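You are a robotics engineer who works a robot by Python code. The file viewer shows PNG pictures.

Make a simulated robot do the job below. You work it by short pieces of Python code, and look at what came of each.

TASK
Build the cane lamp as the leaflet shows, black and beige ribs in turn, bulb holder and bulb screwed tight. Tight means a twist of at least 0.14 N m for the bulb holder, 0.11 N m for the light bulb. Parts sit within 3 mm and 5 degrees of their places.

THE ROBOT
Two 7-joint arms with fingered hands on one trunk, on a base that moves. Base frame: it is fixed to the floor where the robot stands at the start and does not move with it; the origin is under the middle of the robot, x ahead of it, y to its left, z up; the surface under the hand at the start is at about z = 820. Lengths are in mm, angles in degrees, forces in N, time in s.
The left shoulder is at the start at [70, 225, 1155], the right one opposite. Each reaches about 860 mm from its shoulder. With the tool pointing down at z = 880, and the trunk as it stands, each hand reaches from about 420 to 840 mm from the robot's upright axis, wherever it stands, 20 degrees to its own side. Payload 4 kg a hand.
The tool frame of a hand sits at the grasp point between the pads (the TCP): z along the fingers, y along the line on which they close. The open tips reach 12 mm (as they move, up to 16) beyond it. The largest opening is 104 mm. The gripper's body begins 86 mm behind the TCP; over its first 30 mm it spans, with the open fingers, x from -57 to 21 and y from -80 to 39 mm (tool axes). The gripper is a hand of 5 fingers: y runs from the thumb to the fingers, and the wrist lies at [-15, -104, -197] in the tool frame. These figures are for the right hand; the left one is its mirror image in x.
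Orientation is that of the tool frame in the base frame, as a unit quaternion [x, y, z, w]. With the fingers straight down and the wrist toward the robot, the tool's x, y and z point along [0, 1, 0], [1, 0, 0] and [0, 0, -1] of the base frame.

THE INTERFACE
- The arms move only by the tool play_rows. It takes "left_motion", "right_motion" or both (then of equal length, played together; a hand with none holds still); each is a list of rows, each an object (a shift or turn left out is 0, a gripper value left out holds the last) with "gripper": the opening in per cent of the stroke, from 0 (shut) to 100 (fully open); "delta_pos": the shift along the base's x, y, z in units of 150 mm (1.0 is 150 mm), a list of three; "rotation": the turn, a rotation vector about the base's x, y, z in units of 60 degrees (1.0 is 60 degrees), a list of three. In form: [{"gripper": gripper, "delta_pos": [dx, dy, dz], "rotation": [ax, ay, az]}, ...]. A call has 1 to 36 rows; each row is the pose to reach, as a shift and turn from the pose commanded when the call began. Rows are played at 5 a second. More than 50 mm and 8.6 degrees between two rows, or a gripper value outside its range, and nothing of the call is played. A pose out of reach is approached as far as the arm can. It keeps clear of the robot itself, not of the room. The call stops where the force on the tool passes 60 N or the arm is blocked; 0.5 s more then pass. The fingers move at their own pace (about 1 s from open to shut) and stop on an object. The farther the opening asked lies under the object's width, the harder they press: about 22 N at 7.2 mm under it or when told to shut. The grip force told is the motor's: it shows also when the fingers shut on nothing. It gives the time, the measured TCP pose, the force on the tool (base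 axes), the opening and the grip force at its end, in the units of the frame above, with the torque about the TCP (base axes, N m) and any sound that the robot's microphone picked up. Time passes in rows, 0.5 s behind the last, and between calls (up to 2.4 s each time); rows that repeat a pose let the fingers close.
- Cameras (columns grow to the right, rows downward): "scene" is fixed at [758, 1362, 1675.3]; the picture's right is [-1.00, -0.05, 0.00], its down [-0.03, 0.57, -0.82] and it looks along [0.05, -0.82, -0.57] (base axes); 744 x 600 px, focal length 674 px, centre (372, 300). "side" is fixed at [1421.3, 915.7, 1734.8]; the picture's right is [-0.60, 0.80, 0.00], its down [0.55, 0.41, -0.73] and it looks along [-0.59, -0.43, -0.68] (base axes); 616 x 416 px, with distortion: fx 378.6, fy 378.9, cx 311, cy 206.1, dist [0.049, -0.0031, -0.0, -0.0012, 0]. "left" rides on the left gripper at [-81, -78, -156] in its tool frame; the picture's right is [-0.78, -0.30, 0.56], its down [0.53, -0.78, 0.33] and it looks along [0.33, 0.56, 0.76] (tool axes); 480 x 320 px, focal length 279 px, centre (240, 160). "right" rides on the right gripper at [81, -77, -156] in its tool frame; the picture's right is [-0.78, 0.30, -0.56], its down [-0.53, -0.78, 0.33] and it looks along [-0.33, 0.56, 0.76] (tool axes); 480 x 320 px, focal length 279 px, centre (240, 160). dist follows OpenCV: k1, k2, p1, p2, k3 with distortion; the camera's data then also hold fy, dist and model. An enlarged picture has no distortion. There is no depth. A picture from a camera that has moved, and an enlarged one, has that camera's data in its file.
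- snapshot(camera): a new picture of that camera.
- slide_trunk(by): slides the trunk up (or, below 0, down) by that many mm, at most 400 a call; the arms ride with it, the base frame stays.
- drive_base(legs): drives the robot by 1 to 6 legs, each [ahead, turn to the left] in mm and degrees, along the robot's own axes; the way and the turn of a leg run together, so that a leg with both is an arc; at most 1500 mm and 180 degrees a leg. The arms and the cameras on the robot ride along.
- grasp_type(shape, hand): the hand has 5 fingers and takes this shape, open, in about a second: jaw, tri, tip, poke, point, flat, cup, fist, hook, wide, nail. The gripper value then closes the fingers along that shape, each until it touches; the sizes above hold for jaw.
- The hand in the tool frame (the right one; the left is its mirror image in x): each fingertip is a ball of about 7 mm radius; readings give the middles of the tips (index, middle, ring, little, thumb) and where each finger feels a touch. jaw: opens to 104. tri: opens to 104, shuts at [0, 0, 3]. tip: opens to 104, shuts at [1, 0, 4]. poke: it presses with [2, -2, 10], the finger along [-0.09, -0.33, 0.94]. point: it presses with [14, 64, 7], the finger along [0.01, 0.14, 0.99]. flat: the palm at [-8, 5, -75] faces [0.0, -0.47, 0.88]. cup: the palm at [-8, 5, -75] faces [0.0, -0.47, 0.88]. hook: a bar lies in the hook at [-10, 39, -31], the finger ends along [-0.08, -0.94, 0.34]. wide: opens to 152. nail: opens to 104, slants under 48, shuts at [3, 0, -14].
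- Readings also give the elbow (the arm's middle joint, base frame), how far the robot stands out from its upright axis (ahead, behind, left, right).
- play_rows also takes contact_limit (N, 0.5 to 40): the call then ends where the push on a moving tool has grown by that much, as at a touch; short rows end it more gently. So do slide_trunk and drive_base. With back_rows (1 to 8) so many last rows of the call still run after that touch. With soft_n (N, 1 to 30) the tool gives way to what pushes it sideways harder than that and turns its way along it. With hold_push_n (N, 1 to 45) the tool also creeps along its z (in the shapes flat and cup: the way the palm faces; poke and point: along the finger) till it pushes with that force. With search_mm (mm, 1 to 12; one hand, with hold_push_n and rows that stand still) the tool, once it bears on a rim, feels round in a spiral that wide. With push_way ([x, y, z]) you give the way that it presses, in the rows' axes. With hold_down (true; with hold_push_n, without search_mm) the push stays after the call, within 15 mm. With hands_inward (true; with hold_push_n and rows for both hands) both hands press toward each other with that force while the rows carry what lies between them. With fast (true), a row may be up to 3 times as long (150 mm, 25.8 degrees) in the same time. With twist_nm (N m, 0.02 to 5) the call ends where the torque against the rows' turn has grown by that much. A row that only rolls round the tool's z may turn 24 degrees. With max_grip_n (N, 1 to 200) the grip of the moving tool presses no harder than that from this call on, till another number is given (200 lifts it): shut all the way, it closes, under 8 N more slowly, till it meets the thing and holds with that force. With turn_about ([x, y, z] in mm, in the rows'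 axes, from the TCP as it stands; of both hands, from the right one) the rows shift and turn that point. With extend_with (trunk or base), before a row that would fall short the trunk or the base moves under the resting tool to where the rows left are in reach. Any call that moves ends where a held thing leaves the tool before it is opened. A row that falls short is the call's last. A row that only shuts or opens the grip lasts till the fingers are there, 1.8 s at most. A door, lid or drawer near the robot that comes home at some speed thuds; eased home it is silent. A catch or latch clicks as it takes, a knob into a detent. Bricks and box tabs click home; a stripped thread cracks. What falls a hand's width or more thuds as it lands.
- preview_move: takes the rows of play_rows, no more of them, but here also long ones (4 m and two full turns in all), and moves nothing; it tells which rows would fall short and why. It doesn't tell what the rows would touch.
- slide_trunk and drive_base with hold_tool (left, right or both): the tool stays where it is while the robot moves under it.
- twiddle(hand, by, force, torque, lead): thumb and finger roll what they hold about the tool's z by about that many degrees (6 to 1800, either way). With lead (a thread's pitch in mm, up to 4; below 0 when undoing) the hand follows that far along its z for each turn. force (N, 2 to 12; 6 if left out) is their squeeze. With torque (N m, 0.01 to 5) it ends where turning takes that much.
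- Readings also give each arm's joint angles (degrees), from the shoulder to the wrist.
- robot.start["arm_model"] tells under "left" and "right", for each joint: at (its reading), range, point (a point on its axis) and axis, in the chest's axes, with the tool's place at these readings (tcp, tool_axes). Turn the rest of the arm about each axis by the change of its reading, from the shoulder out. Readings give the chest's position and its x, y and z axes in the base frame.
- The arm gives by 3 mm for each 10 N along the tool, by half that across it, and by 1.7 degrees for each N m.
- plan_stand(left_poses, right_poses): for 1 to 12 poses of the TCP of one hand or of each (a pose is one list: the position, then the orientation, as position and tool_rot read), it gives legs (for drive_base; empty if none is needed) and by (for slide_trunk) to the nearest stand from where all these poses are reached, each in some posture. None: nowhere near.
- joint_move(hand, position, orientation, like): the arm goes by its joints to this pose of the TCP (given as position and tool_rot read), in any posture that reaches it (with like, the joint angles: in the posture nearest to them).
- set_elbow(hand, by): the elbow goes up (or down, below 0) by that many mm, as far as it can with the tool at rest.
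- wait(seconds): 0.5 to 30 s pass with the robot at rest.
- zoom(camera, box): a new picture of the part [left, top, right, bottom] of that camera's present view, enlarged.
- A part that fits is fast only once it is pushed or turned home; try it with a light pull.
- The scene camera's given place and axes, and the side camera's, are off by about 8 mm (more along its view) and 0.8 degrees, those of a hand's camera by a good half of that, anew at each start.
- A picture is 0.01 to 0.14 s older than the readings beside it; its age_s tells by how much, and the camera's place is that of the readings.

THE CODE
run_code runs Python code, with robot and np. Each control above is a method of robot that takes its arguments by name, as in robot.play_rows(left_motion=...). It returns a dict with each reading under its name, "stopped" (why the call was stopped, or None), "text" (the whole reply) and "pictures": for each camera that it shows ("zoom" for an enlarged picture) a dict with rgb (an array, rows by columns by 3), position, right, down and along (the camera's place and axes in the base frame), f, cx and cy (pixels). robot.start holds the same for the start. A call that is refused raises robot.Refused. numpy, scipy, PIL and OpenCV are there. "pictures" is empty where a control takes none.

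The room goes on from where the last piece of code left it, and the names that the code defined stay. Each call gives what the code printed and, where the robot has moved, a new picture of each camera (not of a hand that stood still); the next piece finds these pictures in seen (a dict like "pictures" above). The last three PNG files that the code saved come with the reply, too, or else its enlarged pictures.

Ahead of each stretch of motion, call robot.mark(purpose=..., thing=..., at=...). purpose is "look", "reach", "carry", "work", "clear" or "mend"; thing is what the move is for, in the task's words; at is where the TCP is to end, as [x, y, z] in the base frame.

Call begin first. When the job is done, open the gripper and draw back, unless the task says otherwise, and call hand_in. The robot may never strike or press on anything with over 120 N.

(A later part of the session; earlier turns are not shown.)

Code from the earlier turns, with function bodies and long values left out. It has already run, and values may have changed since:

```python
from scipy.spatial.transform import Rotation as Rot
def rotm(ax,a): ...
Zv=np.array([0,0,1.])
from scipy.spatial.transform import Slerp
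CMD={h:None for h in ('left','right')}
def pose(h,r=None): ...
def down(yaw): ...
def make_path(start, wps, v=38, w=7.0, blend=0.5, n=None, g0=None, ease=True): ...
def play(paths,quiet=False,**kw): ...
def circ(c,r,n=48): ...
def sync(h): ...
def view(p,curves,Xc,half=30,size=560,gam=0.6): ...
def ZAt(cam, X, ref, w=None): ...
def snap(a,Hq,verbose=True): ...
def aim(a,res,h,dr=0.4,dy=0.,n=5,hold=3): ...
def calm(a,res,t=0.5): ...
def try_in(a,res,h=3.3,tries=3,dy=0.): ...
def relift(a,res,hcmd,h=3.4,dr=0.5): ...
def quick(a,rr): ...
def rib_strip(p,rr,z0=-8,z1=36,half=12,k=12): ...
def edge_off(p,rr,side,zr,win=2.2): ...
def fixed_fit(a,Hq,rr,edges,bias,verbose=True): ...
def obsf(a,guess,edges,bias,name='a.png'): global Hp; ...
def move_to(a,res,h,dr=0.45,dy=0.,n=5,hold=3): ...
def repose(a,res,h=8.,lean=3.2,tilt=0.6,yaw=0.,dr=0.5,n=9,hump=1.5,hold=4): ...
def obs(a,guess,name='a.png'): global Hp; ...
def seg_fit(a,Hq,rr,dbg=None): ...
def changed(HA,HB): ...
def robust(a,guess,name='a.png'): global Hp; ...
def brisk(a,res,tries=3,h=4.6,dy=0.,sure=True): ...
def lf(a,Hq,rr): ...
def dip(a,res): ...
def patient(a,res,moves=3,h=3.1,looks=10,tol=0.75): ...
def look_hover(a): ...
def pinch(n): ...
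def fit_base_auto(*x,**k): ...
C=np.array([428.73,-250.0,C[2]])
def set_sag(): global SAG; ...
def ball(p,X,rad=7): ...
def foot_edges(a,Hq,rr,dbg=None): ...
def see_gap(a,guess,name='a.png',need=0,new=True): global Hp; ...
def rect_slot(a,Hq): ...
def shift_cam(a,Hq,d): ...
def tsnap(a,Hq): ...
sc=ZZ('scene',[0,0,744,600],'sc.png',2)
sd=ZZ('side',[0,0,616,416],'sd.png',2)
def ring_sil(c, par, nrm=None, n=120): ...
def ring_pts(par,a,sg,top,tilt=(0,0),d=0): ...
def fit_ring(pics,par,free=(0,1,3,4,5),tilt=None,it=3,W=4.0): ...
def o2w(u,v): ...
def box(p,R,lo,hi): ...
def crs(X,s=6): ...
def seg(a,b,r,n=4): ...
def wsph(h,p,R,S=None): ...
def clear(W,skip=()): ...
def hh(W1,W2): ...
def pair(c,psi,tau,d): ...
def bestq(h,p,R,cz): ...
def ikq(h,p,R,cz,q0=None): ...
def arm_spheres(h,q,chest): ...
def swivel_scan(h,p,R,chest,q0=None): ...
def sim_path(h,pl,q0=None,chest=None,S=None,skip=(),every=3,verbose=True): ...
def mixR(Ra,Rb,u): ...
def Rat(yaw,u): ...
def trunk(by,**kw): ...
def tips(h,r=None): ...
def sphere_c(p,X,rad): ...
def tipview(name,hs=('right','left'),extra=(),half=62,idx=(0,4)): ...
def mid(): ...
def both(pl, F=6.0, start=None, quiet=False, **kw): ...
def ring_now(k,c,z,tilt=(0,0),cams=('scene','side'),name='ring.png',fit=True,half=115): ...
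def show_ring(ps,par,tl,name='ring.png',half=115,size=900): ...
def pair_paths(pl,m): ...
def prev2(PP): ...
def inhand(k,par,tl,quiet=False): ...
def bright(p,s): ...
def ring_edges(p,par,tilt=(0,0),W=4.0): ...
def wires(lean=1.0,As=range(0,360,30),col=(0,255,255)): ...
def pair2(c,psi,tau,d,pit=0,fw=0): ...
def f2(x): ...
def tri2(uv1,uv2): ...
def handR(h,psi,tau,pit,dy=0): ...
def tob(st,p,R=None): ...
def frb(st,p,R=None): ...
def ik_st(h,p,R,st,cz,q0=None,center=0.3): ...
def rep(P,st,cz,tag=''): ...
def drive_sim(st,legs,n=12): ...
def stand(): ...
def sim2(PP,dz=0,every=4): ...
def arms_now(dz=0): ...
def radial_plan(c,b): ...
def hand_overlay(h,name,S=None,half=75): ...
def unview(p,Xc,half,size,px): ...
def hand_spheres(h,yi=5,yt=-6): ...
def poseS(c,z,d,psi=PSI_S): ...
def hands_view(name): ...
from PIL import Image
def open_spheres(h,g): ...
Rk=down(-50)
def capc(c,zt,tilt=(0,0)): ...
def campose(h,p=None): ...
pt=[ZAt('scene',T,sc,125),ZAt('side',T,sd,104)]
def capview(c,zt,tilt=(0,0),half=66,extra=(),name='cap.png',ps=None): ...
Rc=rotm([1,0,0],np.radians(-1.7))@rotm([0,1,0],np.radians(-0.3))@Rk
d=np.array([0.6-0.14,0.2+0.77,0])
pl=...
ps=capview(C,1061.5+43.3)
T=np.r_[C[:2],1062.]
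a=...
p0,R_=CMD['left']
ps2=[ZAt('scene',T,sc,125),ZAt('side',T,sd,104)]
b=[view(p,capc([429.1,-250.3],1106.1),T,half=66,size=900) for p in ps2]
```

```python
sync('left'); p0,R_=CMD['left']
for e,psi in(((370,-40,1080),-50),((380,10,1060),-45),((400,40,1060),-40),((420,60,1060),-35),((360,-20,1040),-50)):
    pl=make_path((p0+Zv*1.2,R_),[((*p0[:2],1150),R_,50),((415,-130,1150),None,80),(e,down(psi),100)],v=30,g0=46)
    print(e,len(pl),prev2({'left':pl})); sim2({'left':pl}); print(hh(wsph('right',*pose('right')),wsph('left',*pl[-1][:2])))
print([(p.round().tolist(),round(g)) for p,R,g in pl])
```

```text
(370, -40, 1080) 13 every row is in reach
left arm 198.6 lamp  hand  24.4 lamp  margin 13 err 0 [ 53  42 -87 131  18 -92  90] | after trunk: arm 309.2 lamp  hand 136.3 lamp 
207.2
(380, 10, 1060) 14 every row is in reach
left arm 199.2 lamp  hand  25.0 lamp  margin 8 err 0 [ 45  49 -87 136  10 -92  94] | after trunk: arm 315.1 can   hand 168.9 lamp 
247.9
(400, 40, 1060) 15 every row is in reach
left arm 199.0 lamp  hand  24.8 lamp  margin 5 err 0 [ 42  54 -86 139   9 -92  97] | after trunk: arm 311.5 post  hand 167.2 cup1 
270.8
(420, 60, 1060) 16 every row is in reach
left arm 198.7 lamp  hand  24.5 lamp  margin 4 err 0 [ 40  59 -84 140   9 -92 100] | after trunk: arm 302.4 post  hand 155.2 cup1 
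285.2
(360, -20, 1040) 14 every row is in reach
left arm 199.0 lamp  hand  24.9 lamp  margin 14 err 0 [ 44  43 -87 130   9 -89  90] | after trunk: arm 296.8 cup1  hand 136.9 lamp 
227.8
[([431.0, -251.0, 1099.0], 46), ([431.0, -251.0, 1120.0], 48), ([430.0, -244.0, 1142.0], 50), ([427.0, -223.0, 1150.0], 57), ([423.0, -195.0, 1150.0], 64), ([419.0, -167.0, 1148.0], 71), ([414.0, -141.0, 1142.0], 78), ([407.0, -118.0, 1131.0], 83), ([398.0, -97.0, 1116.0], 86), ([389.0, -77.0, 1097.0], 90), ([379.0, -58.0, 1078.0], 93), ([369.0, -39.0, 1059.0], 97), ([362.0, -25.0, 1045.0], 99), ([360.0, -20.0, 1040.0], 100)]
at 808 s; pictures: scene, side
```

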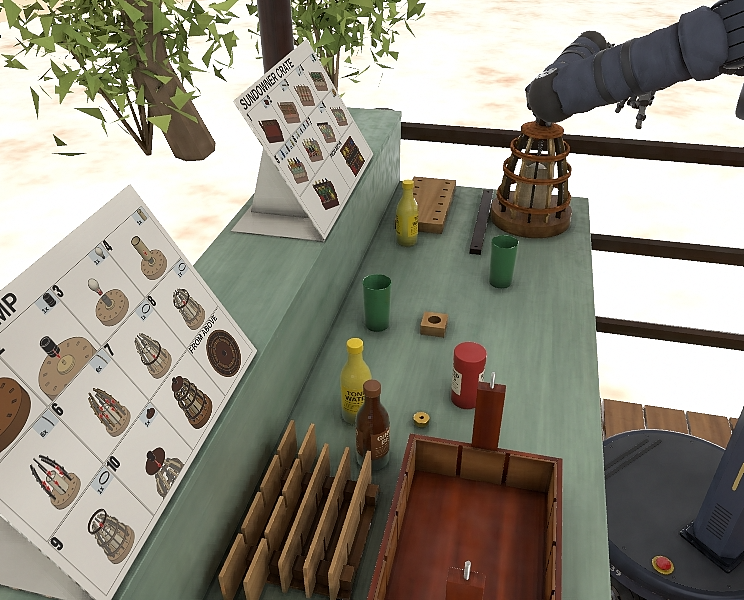

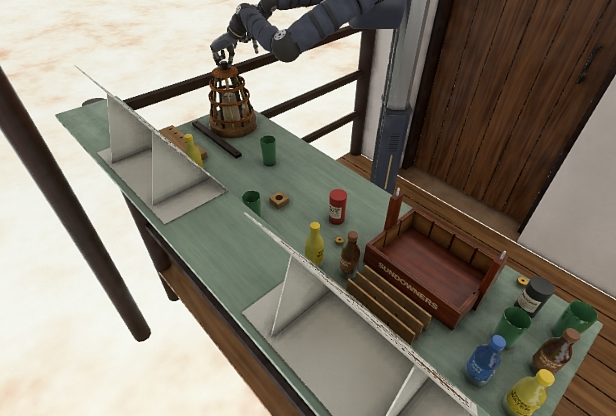

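```python
pl=[(p0+Zv*1.2,R_,32),(p0+Zv*1.5,R_,48),(p0+Zv*2,R_,48)]+make_path((p0+Zv*2,R_),[((*p0[:2],1150),R_,52),((410,-140,1150),None,80),((355,-45,1060),down(-50),100)],v=30,g0=48)
print(prev2({'left':pl})); sim2({'left':pl})
robot.mark(purpose='clear',thing='cap',at=[float(x) for x in pl[-1][0]])
r=play({'left':pl})
ps=capview([429.1,-250.3],1106.1)
X=np.r_[C[:2],960.]
pf=[ZAt('scene',X,sc,170),ZAt('side',X,sd,125)]
Image.fromarray(np.hstack([view(p,[],X,half=175,size=900) for p in pf])).save('lamp.png')
```

```text
every row is in reach
left arm 192.3 lamp  hand  17.9 lamp  margin 15 err 0 [ 50  39 -88 129  14 -92  91] | after trunk: arm 297.0 lamp  hand 125.4 lamp 
t815.0 left [ 355.1  -43.9 1057.9] err [ 0.1  1.1 -2.1] [-0.15  0.07 -0.27] F [-0.1, 0.3, -1.3] M [0.0, 0.0, 0.0] w 97.5 gf 0.0 q [ 43  39 -82 129  12 -92  86] elb [ 519  264 1242]
    left joints allow a turn about the tool's z of: [270.0, -30.0]
at 818 s; pictures: scene, left, side, cap.png, lamp.png
```

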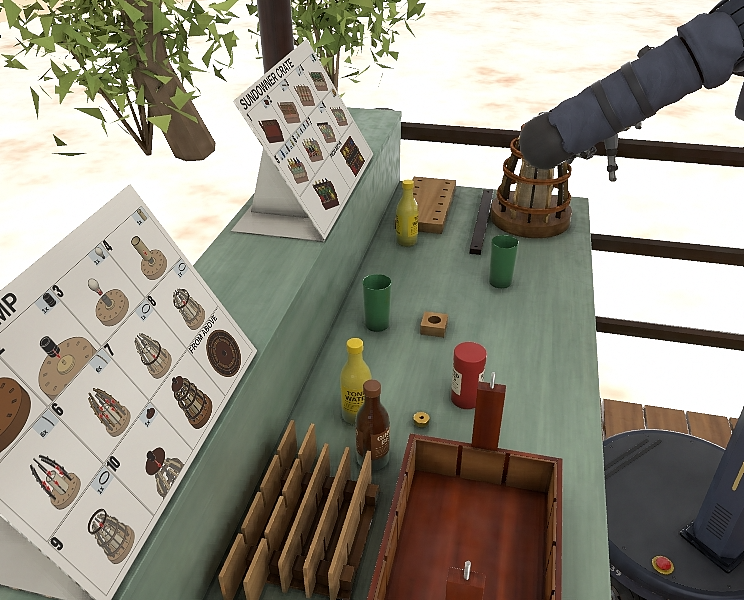

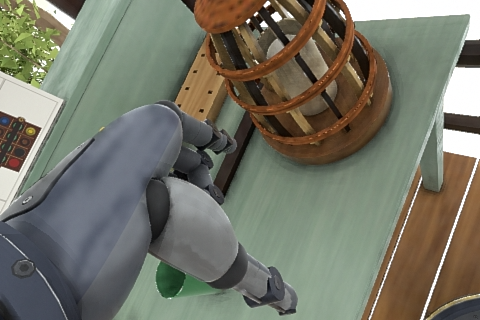

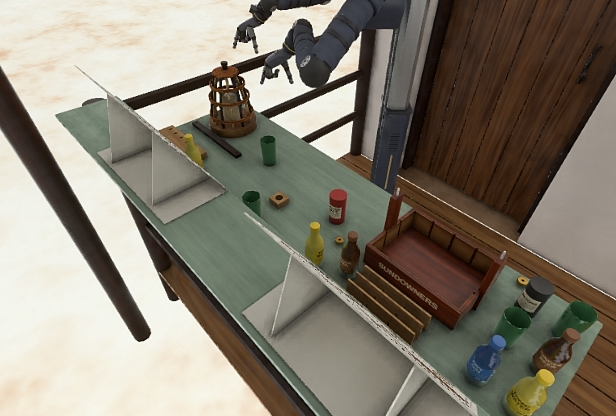

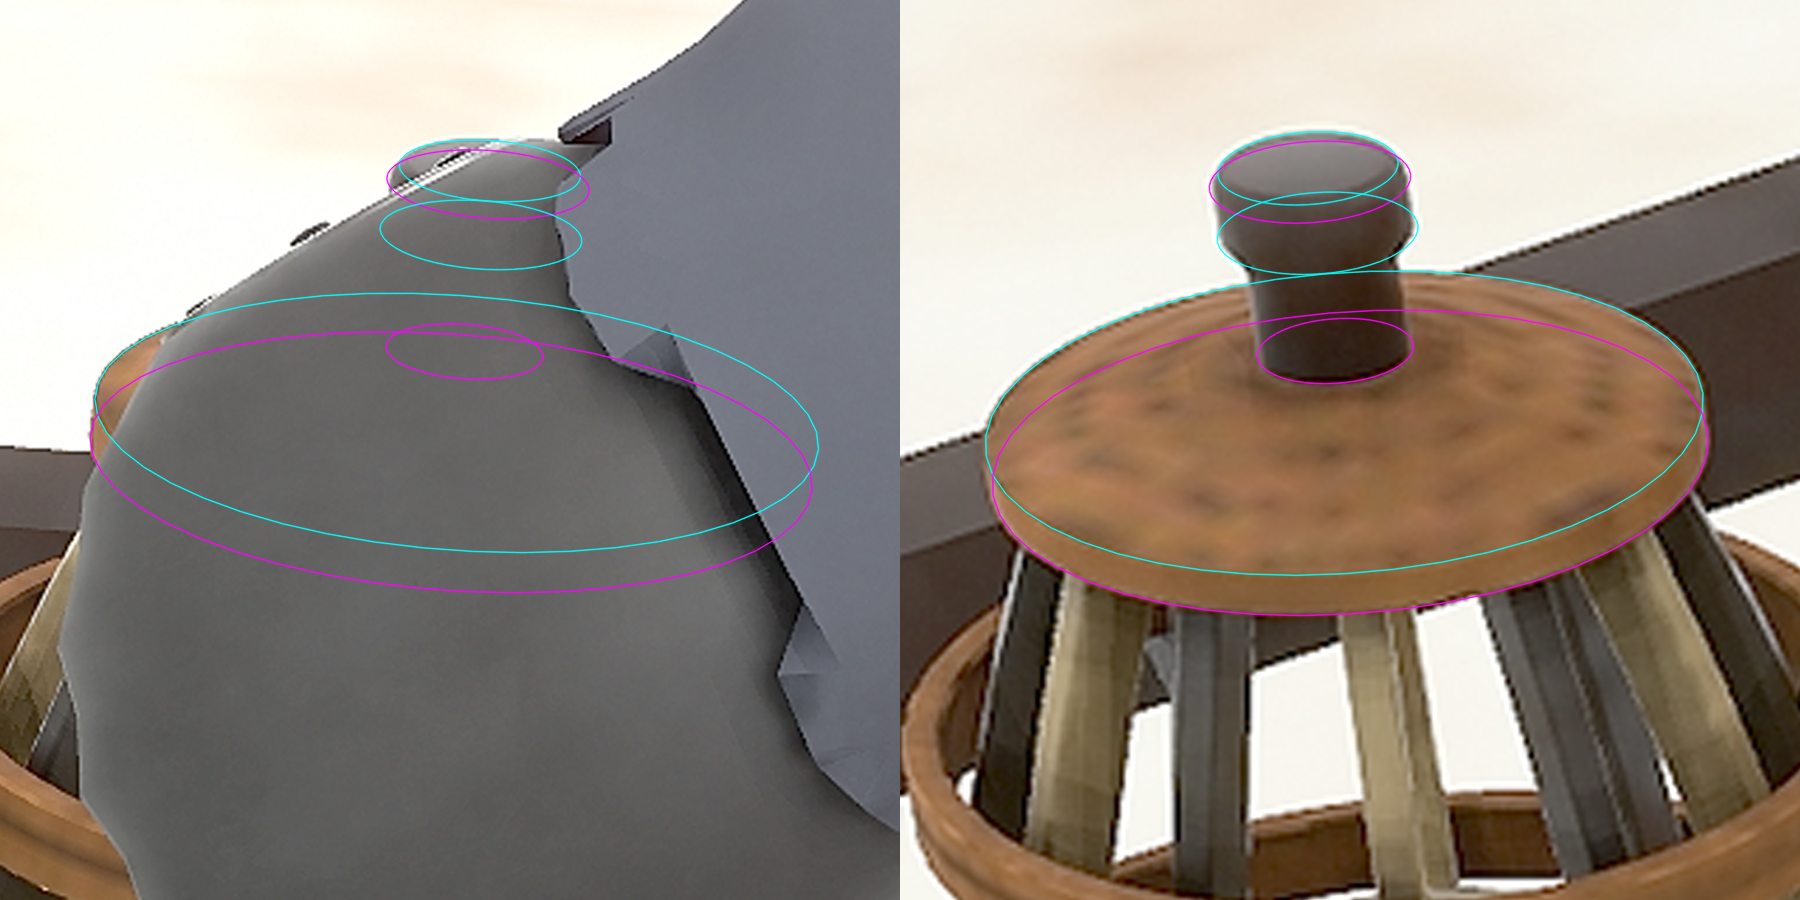

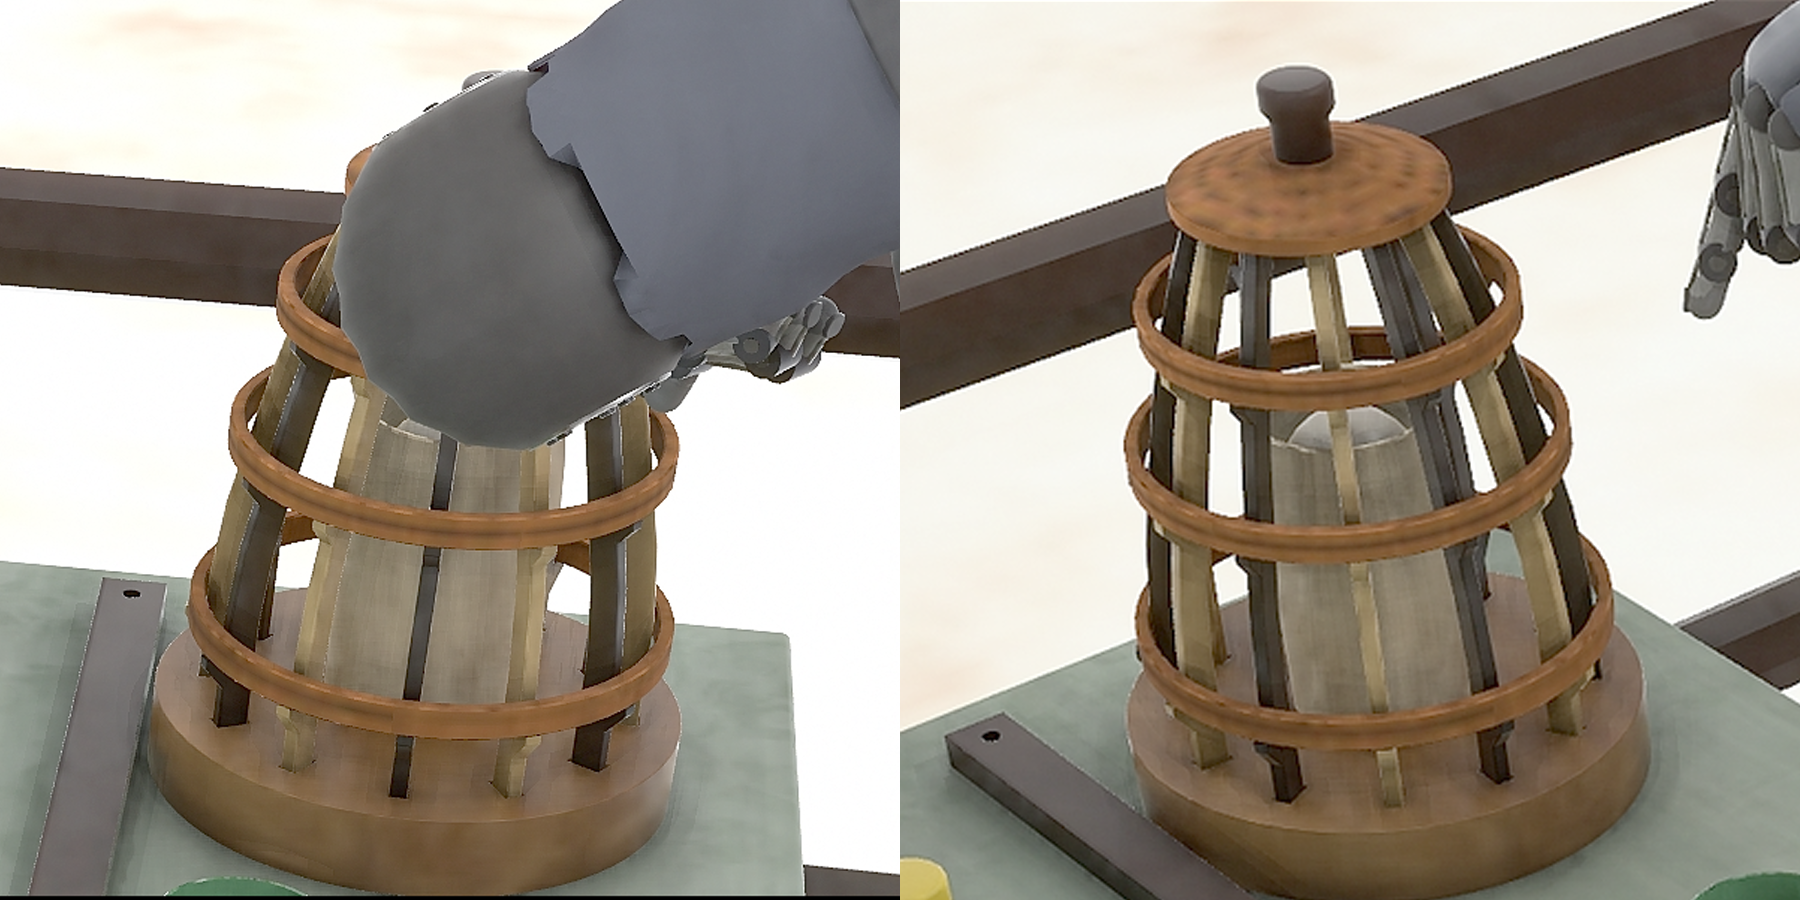

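```python
for k,z in(('L',884.4),('M',958.9),('S',1013.6)):
    ring_now(k,C[:2],z,tilt=(0,0),name='ring.png')
A=[robot.start['pictures'][c]['rgb'] for c in('scene','side')]
B=[robot.snapshot(camera=c)['pictures'][c]['rgb'] for c in('scene','side')]
Image.fromarray(np.hstack([A[0],B[0]])).save('before_after_scene.png')
Image.fromarray(np.hstack([A[1],B[1]])).resize((1848,624),Image.LANCZOS).save('before_after_side.png')
Image.fromarray(robot.zoom(camera='left',box=[180,0,420,170])['pictures']['zoom']['rgb']).save('left_zoom.png')
```

```text
ring [ 428.6 -249.4  883.9] tilt [ 0.12 -0.07] res 0.23 [186, 116]
ring [ 429.1 -249.5  958.7] tilt [-0.05  0.01] res 0.18 [193, 198]
ring [ 429.3 -249.5 1013.6] tilt [-0.09 -0.09] res 0.21 [75, 207]
at 830 s; pictures: before_after_scene.png, before_after_side.png, left_zoom.png
```

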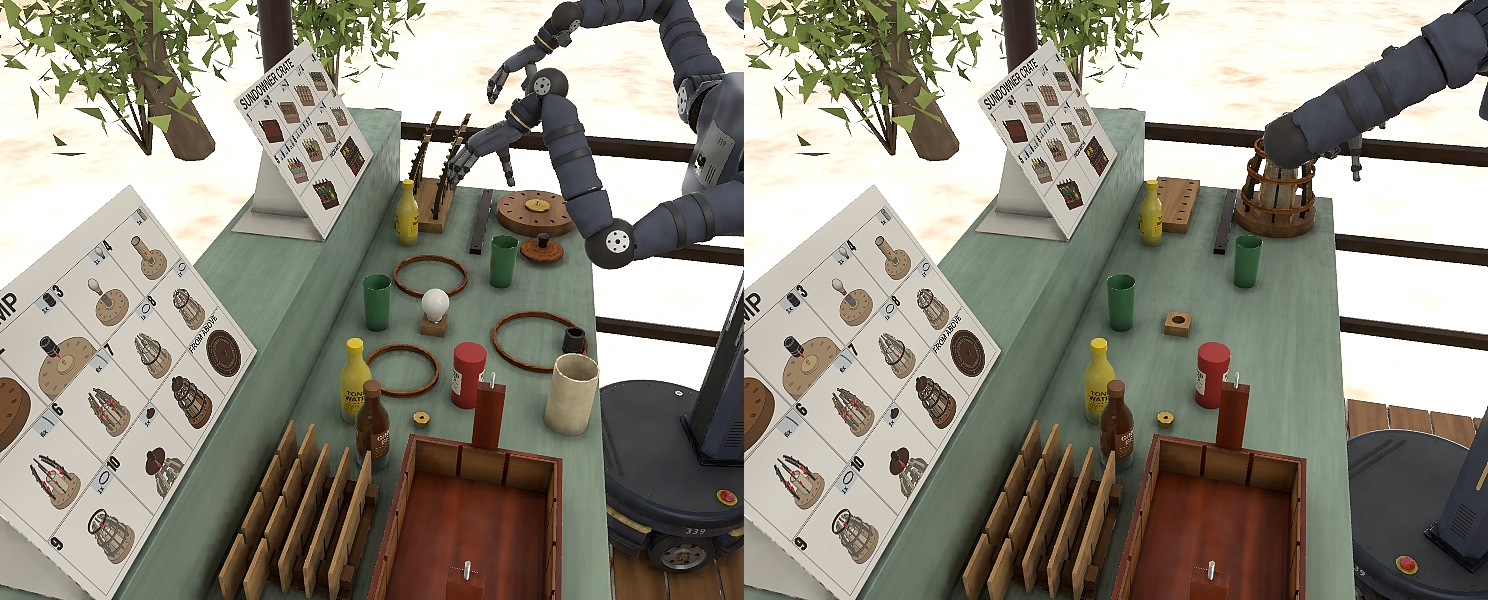

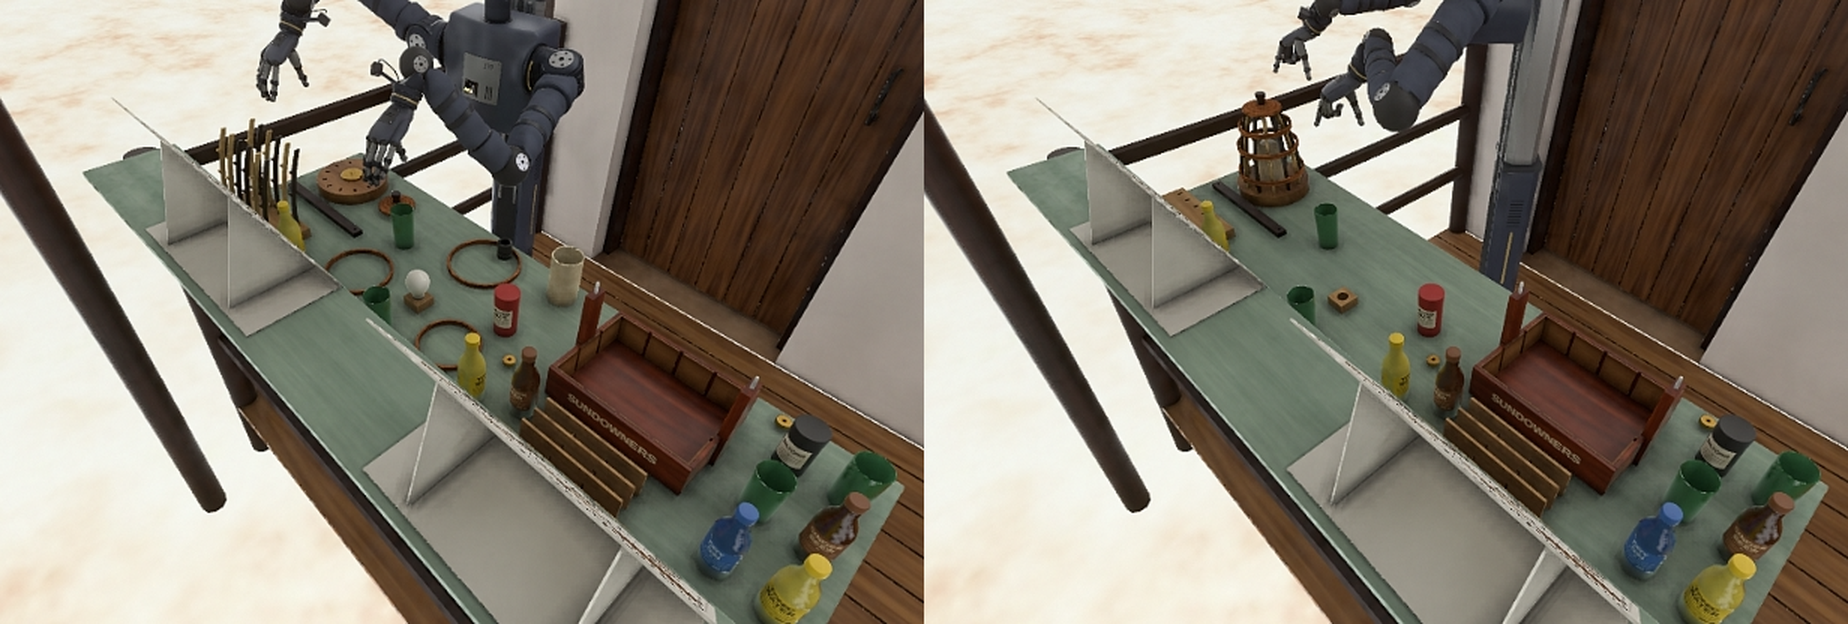

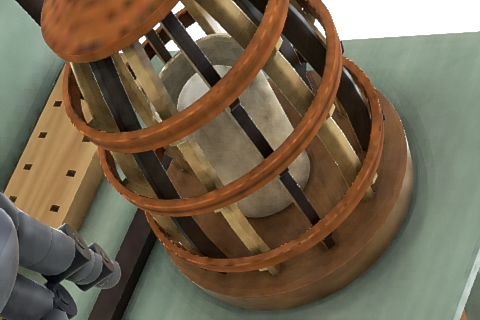

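Request:
hand_in()

```text
Handed in.
```

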